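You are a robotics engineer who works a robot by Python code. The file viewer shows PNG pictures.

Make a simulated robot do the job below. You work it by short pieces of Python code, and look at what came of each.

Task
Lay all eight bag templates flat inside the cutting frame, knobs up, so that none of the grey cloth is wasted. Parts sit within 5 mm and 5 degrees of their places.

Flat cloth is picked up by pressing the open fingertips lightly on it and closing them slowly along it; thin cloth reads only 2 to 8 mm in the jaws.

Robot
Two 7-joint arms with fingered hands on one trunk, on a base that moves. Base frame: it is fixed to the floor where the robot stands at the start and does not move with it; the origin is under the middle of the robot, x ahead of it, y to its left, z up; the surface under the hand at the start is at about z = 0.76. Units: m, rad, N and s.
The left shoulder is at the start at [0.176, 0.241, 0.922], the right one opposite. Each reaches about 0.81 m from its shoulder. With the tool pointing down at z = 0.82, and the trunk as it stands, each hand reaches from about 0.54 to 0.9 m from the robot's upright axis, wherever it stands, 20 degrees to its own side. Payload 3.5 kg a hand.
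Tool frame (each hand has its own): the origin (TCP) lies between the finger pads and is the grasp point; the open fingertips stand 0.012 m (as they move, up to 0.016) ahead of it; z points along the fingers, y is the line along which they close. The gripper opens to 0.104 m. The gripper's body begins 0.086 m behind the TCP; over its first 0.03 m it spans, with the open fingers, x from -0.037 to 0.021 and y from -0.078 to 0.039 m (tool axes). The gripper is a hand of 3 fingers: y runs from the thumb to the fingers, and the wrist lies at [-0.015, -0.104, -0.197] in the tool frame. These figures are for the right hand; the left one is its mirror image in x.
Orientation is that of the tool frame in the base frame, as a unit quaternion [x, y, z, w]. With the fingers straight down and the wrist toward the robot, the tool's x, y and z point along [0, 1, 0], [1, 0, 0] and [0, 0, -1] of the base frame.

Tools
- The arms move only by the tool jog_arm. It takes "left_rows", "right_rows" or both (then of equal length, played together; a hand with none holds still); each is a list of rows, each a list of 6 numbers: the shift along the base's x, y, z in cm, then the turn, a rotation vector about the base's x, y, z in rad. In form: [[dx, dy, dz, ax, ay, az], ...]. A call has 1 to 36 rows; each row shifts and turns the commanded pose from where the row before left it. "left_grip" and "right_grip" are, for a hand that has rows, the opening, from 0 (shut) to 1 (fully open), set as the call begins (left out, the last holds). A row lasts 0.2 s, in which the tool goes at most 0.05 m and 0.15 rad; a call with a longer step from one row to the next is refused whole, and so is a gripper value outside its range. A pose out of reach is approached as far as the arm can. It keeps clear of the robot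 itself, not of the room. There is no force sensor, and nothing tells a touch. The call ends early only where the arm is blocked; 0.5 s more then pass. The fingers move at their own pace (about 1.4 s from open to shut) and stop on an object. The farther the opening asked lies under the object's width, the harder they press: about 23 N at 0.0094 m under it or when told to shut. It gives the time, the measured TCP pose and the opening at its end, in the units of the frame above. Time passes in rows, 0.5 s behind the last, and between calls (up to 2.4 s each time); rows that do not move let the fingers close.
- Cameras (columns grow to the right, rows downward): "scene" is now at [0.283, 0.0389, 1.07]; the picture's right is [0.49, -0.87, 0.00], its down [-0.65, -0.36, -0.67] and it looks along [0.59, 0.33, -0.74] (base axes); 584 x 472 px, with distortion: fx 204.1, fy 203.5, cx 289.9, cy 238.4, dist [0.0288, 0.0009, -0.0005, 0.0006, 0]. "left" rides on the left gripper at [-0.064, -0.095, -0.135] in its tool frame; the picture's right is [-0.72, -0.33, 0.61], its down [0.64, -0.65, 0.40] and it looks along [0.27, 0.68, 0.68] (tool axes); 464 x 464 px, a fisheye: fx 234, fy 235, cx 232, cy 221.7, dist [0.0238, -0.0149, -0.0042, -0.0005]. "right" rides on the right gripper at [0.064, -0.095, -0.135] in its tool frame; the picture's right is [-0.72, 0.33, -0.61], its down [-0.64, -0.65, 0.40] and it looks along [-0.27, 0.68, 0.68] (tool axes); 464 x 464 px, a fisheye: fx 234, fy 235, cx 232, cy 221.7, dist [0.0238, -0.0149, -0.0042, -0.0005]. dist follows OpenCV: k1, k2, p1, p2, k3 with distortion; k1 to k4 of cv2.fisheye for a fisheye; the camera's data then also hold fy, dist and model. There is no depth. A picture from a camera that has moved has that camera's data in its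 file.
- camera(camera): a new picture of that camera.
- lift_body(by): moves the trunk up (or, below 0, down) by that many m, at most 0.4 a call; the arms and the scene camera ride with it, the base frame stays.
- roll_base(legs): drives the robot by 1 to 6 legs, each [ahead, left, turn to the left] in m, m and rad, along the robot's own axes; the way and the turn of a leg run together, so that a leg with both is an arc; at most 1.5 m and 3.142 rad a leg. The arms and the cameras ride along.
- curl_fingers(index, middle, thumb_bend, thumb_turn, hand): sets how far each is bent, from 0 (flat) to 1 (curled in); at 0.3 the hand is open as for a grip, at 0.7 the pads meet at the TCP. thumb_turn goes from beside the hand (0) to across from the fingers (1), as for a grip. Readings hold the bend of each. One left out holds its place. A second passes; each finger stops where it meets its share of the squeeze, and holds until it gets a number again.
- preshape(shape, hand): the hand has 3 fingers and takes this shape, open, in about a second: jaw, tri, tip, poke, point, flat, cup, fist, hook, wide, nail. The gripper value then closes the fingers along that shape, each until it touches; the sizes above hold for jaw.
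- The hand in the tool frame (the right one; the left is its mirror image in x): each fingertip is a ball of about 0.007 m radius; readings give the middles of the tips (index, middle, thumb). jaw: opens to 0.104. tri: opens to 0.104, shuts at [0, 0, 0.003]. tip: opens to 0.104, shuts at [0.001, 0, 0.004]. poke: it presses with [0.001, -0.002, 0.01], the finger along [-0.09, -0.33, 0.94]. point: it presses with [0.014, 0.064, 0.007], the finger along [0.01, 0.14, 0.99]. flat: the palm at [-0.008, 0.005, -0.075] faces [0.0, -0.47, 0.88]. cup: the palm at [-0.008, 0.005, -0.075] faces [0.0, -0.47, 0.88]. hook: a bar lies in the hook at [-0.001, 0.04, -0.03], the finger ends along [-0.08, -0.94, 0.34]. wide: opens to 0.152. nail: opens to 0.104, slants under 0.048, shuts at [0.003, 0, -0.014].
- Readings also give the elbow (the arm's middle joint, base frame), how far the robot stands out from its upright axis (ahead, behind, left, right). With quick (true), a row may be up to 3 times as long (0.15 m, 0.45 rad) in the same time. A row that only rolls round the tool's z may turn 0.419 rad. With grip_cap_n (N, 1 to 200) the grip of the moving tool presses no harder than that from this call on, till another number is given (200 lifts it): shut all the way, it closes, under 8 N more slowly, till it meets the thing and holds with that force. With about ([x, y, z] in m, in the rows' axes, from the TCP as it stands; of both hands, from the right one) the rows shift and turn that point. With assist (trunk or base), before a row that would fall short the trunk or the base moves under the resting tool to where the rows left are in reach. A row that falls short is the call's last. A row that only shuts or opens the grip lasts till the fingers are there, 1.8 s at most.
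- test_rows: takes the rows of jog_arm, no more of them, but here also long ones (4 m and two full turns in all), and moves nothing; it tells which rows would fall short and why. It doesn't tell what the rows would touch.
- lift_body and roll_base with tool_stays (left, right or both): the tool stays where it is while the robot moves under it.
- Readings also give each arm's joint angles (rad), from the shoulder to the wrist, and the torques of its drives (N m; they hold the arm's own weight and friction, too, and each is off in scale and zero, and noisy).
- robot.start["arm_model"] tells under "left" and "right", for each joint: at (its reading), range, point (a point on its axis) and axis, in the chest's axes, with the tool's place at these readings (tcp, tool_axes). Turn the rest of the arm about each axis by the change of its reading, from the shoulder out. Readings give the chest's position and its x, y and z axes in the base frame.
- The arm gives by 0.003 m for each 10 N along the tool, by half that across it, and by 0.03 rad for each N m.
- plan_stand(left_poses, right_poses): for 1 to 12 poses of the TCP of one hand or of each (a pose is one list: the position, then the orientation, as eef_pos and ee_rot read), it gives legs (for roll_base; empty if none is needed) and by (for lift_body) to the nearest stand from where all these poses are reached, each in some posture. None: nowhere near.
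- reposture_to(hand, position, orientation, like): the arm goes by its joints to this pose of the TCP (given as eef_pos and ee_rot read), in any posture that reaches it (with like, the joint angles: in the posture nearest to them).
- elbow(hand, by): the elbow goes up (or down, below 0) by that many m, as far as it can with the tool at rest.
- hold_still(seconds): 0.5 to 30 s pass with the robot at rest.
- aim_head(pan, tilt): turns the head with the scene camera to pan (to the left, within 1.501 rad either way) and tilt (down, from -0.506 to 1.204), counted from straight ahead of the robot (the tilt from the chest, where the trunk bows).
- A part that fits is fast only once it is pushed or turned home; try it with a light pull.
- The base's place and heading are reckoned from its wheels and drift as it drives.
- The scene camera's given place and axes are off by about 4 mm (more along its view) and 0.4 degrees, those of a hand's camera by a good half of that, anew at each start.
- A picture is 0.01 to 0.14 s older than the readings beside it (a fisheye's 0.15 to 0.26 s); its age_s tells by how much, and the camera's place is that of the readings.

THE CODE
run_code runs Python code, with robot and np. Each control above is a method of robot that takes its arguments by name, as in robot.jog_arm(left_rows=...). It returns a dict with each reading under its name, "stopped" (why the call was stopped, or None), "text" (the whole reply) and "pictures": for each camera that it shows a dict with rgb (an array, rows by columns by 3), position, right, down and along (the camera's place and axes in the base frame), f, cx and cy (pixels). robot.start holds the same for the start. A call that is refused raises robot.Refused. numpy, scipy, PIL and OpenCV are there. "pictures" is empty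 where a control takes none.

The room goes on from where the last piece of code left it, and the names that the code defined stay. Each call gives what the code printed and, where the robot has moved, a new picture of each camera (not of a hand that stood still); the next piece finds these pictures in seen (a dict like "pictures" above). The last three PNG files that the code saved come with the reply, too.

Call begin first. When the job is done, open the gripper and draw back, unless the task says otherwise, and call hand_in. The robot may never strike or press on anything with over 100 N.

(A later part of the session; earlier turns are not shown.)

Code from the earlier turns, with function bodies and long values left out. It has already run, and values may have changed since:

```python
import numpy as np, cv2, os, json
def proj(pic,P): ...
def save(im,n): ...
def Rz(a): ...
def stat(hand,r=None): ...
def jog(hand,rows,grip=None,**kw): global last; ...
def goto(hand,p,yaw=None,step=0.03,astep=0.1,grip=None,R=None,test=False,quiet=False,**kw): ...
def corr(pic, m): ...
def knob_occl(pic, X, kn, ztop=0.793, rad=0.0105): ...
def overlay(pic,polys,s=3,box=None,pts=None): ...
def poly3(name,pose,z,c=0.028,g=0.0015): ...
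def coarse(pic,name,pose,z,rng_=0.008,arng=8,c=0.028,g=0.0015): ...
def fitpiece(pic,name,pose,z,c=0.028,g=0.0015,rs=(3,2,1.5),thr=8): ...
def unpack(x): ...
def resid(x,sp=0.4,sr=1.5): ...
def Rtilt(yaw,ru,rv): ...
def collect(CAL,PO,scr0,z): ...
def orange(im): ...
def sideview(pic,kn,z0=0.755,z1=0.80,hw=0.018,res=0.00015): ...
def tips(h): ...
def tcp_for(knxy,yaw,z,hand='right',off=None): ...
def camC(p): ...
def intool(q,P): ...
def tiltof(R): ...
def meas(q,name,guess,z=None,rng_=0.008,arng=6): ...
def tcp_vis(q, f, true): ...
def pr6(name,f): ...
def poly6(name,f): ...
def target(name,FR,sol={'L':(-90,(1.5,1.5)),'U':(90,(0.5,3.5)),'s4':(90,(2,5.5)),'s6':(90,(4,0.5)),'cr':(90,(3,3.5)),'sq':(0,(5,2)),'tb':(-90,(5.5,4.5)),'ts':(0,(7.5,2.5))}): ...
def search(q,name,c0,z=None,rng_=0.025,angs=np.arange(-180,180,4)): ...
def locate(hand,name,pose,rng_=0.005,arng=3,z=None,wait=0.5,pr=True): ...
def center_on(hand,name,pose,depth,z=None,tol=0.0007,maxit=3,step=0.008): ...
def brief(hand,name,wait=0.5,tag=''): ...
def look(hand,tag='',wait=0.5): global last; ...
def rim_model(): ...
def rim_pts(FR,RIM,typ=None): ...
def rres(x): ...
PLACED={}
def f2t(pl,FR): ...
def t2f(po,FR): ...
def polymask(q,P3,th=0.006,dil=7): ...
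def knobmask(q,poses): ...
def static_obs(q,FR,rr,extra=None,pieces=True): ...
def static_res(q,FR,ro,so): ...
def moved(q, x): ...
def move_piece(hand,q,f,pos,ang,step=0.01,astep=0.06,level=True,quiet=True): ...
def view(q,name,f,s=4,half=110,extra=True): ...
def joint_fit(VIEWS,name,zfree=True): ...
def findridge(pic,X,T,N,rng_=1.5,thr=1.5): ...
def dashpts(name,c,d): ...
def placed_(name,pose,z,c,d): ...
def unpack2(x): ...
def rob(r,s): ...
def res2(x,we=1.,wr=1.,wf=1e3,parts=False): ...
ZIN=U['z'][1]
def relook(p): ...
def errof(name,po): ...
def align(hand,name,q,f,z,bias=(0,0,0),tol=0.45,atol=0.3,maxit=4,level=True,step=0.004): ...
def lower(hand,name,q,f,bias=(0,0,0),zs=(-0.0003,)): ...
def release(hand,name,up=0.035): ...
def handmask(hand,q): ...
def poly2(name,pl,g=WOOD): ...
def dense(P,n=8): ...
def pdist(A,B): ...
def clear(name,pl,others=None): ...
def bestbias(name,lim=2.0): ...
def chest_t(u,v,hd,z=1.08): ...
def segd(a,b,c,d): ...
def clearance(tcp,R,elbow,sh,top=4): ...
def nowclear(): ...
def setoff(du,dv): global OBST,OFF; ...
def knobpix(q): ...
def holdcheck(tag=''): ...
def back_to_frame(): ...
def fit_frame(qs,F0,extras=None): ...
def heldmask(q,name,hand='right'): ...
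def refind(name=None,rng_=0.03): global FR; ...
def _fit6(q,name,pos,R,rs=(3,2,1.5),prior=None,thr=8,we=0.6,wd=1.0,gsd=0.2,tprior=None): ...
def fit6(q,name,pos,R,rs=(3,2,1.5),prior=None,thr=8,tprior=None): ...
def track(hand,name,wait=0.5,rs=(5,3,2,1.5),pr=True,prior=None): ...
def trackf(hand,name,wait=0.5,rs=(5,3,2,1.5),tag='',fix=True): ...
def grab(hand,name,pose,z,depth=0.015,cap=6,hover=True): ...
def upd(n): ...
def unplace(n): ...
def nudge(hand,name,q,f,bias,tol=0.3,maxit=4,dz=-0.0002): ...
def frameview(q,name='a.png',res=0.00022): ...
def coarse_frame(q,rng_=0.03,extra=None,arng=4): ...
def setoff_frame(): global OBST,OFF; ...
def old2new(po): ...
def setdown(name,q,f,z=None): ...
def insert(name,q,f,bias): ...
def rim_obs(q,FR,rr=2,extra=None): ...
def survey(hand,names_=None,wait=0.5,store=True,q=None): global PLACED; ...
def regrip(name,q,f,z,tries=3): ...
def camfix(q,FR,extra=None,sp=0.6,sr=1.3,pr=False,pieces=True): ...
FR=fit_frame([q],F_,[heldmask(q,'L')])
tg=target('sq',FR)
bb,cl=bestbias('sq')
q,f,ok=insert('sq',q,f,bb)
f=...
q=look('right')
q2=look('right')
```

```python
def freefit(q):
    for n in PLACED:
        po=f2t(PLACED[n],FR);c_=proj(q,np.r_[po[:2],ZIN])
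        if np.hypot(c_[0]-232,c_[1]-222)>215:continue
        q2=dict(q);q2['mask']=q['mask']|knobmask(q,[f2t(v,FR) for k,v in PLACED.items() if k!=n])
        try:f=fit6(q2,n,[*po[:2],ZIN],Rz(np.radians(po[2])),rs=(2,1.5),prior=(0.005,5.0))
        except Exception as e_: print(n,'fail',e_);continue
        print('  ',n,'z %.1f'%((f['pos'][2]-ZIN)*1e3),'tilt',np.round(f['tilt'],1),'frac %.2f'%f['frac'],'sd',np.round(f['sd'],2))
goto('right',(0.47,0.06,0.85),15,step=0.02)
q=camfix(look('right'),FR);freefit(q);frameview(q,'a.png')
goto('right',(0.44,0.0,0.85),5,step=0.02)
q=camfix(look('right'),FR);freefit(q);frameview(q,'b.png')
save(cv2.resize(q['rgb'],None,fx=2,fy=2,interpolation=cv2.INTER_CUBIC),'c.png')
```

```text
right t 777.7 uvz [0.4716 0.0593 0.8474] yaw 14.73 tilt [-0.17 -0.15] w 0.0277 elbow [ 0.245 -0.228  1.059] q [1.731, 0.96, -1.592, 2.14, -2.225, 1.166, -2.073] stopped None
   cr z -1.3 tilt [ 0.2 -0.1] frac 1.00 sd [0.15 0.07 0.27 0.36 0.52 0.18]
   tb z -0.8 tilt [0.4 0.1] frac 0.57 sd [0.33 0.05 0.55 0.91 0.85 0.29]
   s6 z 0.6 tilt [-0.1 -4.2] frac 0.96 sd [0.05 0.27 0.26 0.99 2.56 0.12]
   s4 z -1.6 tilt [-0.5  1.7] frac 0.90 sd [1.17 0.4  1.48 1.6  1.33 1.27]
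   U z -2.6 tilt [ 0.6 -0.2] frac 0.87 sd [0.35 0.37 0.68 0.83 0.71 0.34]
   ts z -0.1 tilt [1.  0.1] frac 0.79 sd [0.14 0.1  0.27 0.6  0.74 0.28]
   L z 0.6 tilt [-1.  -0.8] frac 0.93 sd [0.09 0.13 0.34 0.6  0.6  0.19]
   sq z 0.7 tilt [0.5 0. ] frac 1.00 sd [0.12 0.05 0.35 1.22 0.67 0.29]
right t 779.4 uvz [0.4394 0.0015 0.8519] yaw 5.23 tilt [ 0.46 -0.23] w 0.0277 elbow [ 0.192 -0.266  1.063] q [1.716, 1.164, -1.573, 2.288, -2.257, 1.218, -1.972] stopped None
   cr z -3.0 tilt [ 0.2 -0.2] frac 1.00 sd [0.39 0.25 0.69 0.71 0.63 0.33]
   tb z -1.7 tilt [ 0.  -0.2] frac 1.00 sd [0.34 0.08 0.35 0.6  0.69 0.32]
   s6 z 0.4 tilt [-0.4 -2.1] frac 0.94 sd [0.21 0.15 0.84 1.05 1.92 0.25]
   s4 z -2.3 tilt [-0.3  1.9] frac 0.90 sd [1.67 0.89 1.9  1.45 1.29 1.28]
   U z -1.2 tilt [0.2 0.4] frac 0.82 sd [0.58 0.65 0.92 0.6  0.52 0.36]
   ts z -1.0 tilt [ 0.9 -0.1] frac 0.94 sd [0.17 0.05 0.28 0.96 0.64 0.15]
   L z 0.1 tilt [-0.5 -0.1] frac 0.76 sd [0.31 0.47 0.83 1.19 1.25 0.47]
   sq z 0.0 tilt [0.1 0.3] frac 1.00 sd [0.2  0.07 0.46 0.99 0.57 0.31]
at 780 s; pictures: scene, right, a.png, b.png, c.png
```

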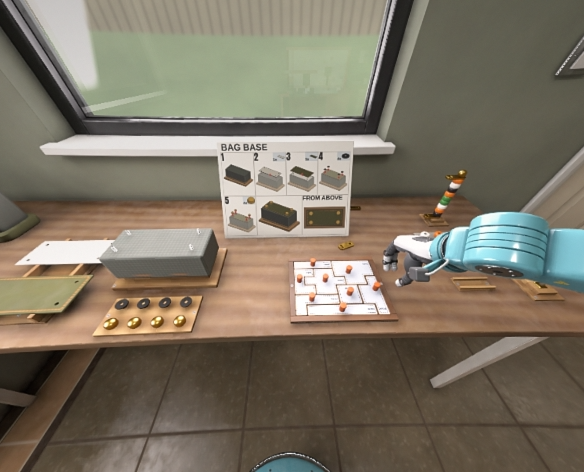

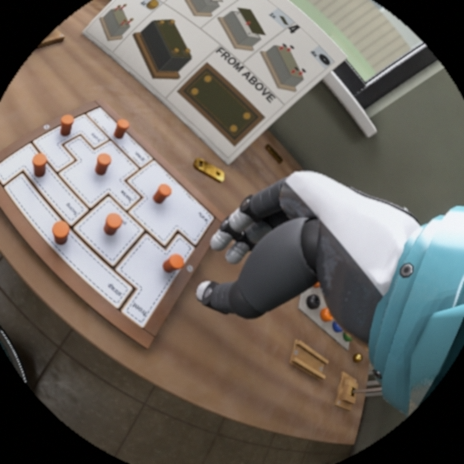

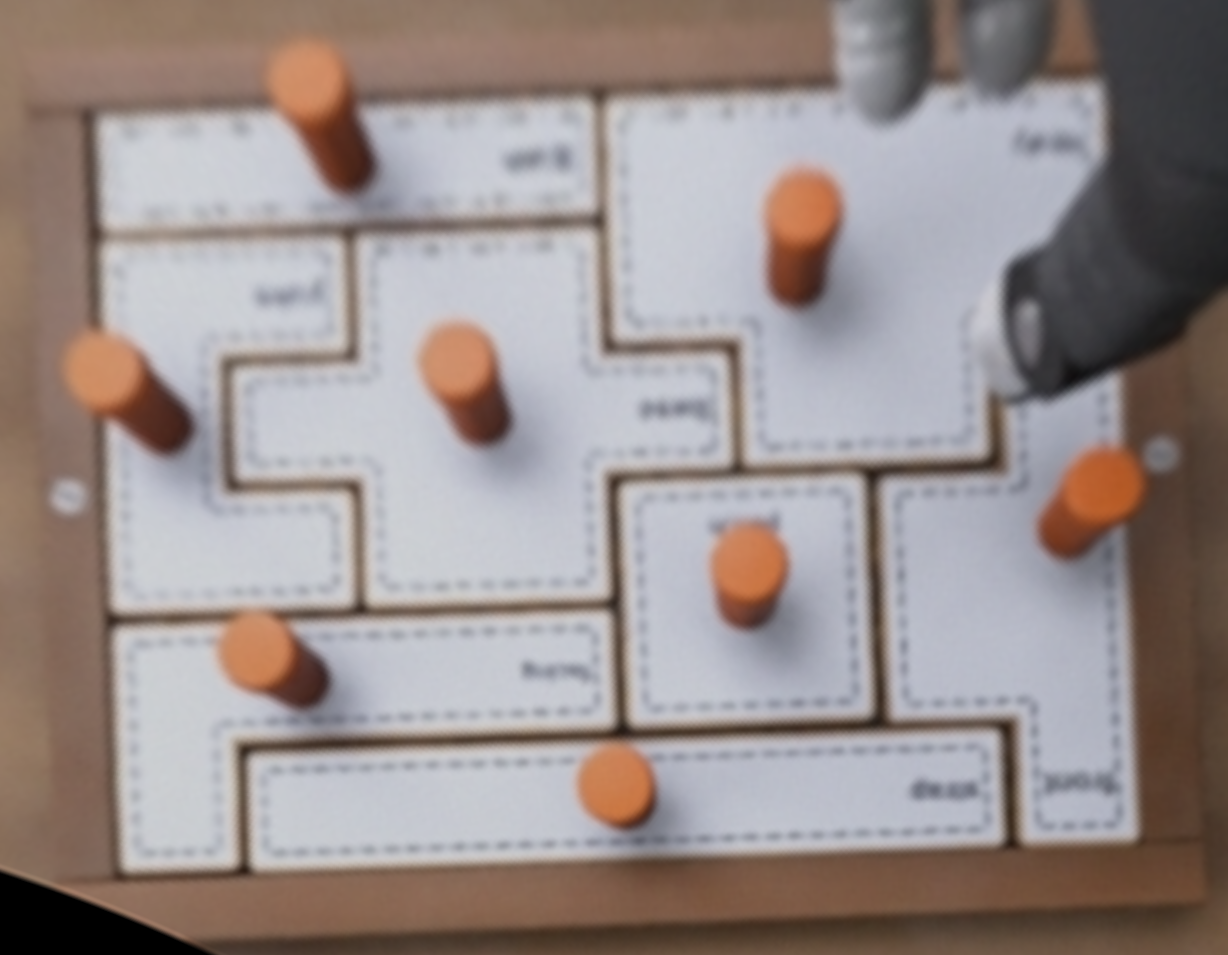

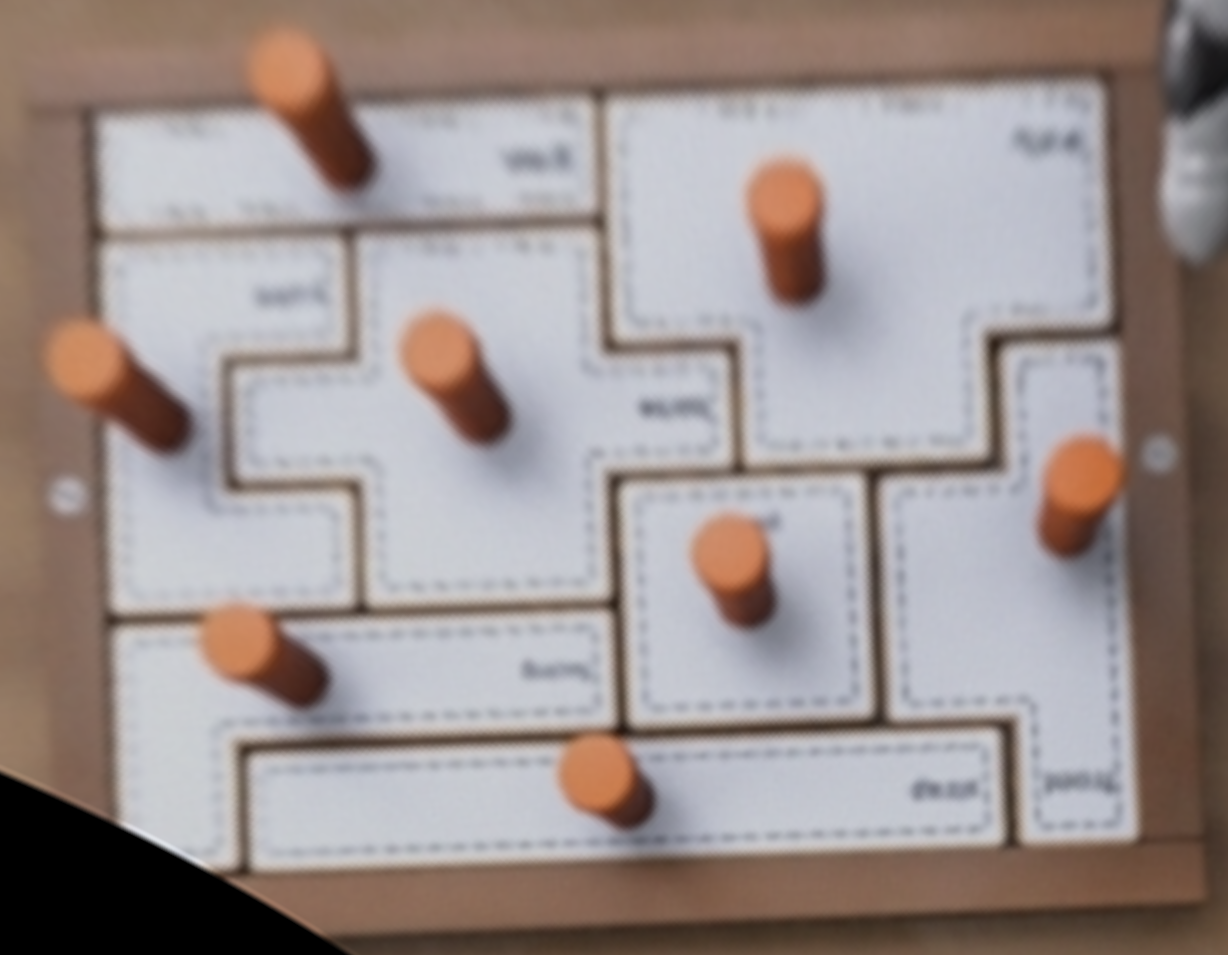

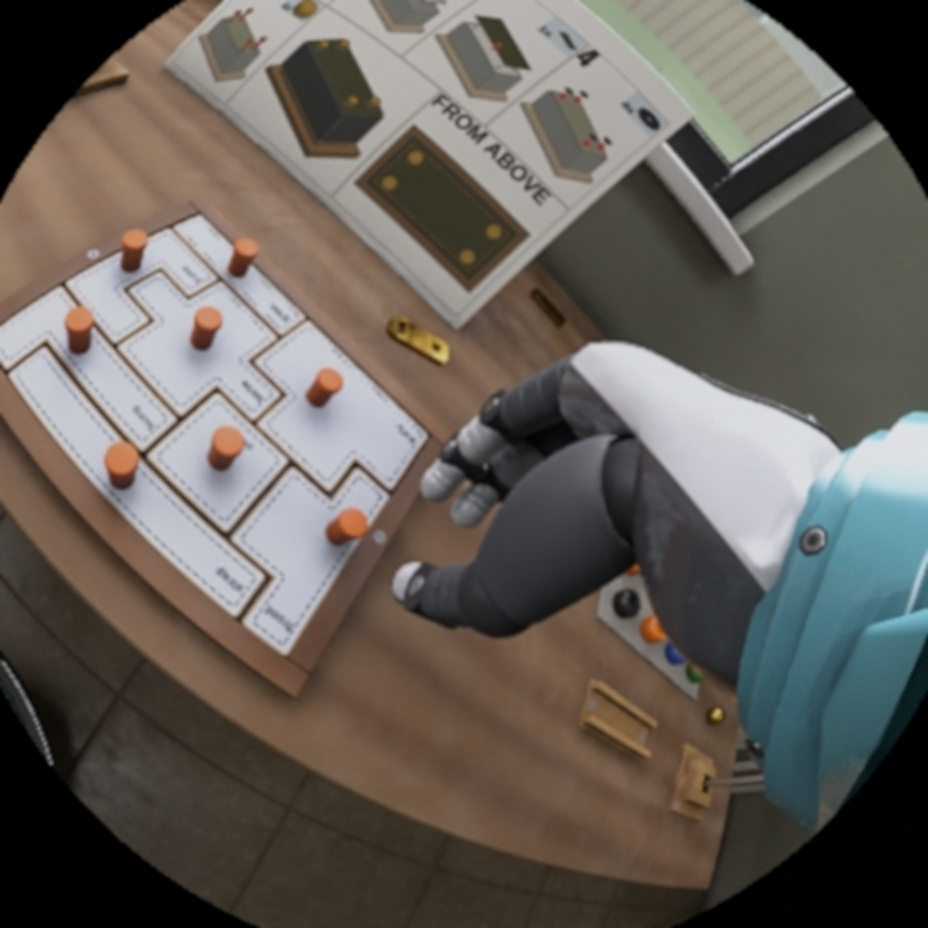

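```python
goto('right',(0.42,-0.04,1.0),0,step=0.03)
jog('right',[[0]*6]*3,grip=1.0)
r=robot.hold_still(seconds=2.0);last=r
stat('right');nowclear()
s0=robot.start['pictures']['scene']['rgb']
s1=robot.camera(camera='scene')['pictures']['scene']['rgb']
save(cv2.resize(s0,None,fx=2,fy=2,interpolation=cv2.INTER_CUBIC),'a.png')
save(cv2.resize(s1,None,fx=2,fy=2,interpolation=cv2.INTER_CUBIC),'b.png')
```

```text
right t 781.6 uvz [ 0.4184 -0.0421  0.9983] yaw 0.02 tilt [-0.41 -0.01] w 0.0277 elbow [ 0.167 -0.279  1.112] q [2.018, 1.253, -1.346, 2.267, -1.808, 1.515, -2.131] stopped None
right t 789.3 uvz [ 0.4184 -0.0418  0.9981] yaw 0.12 tilt [-0.41 -0.01] w 0.0961 elbow [ 0.165 -0.278  1.111] q [2.018, 1.251, -1.346, 2.269, -1.81, 1.515, -2.131] stopped None
  clear [(0.297, 'upper', 'stick'), (0.299, 'fing', 'boardR'), (0.306, 'fore', 'stick'), (0.328, 'fing', 'stick')]
at 789 s; pictures: scene, right, a.png, b.png
```

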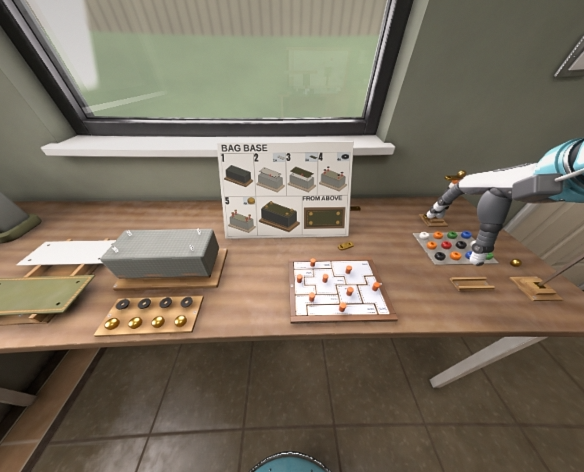

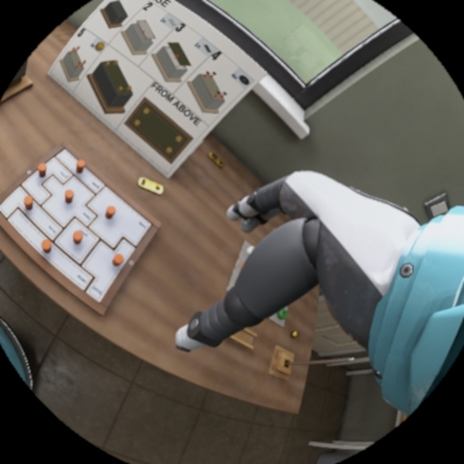

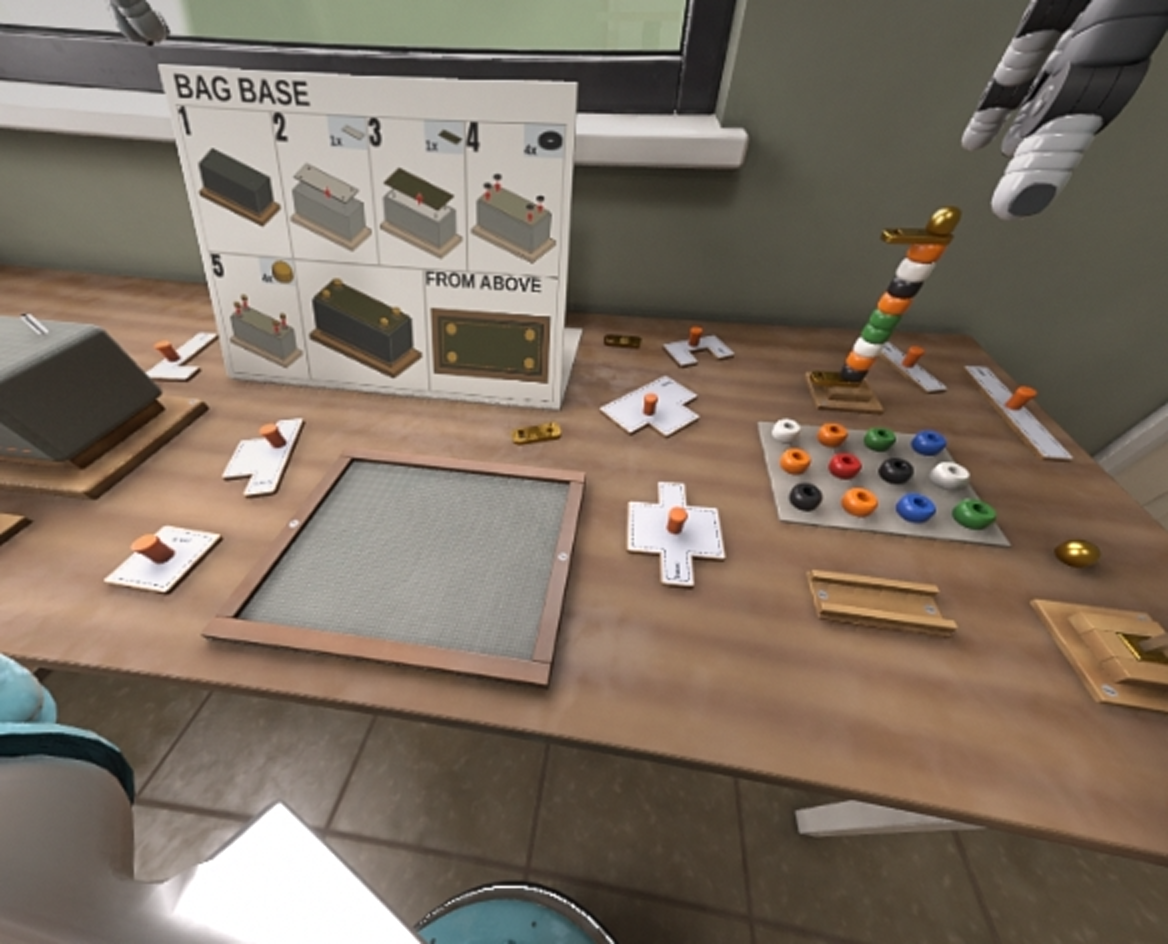

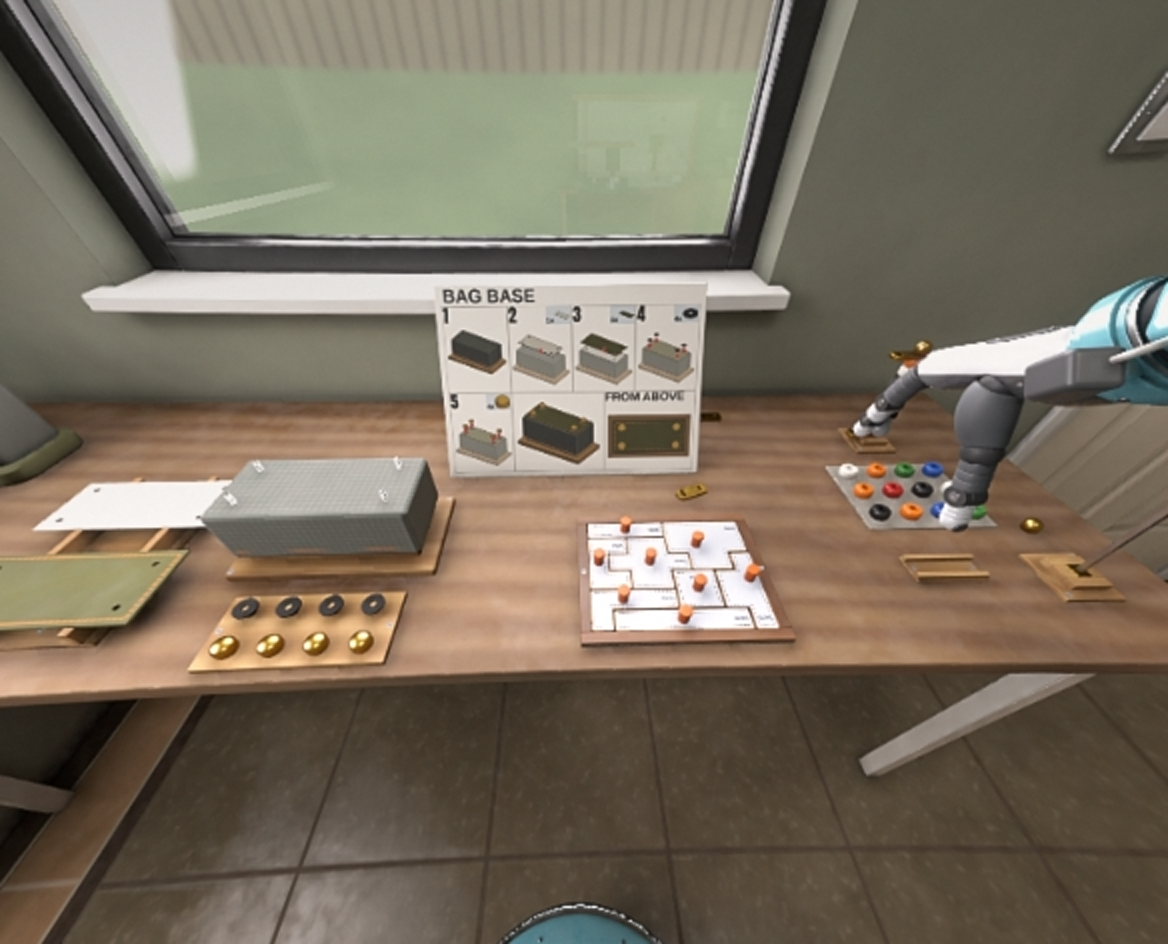

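Request:
hand_in()

```text
Handed in.
```

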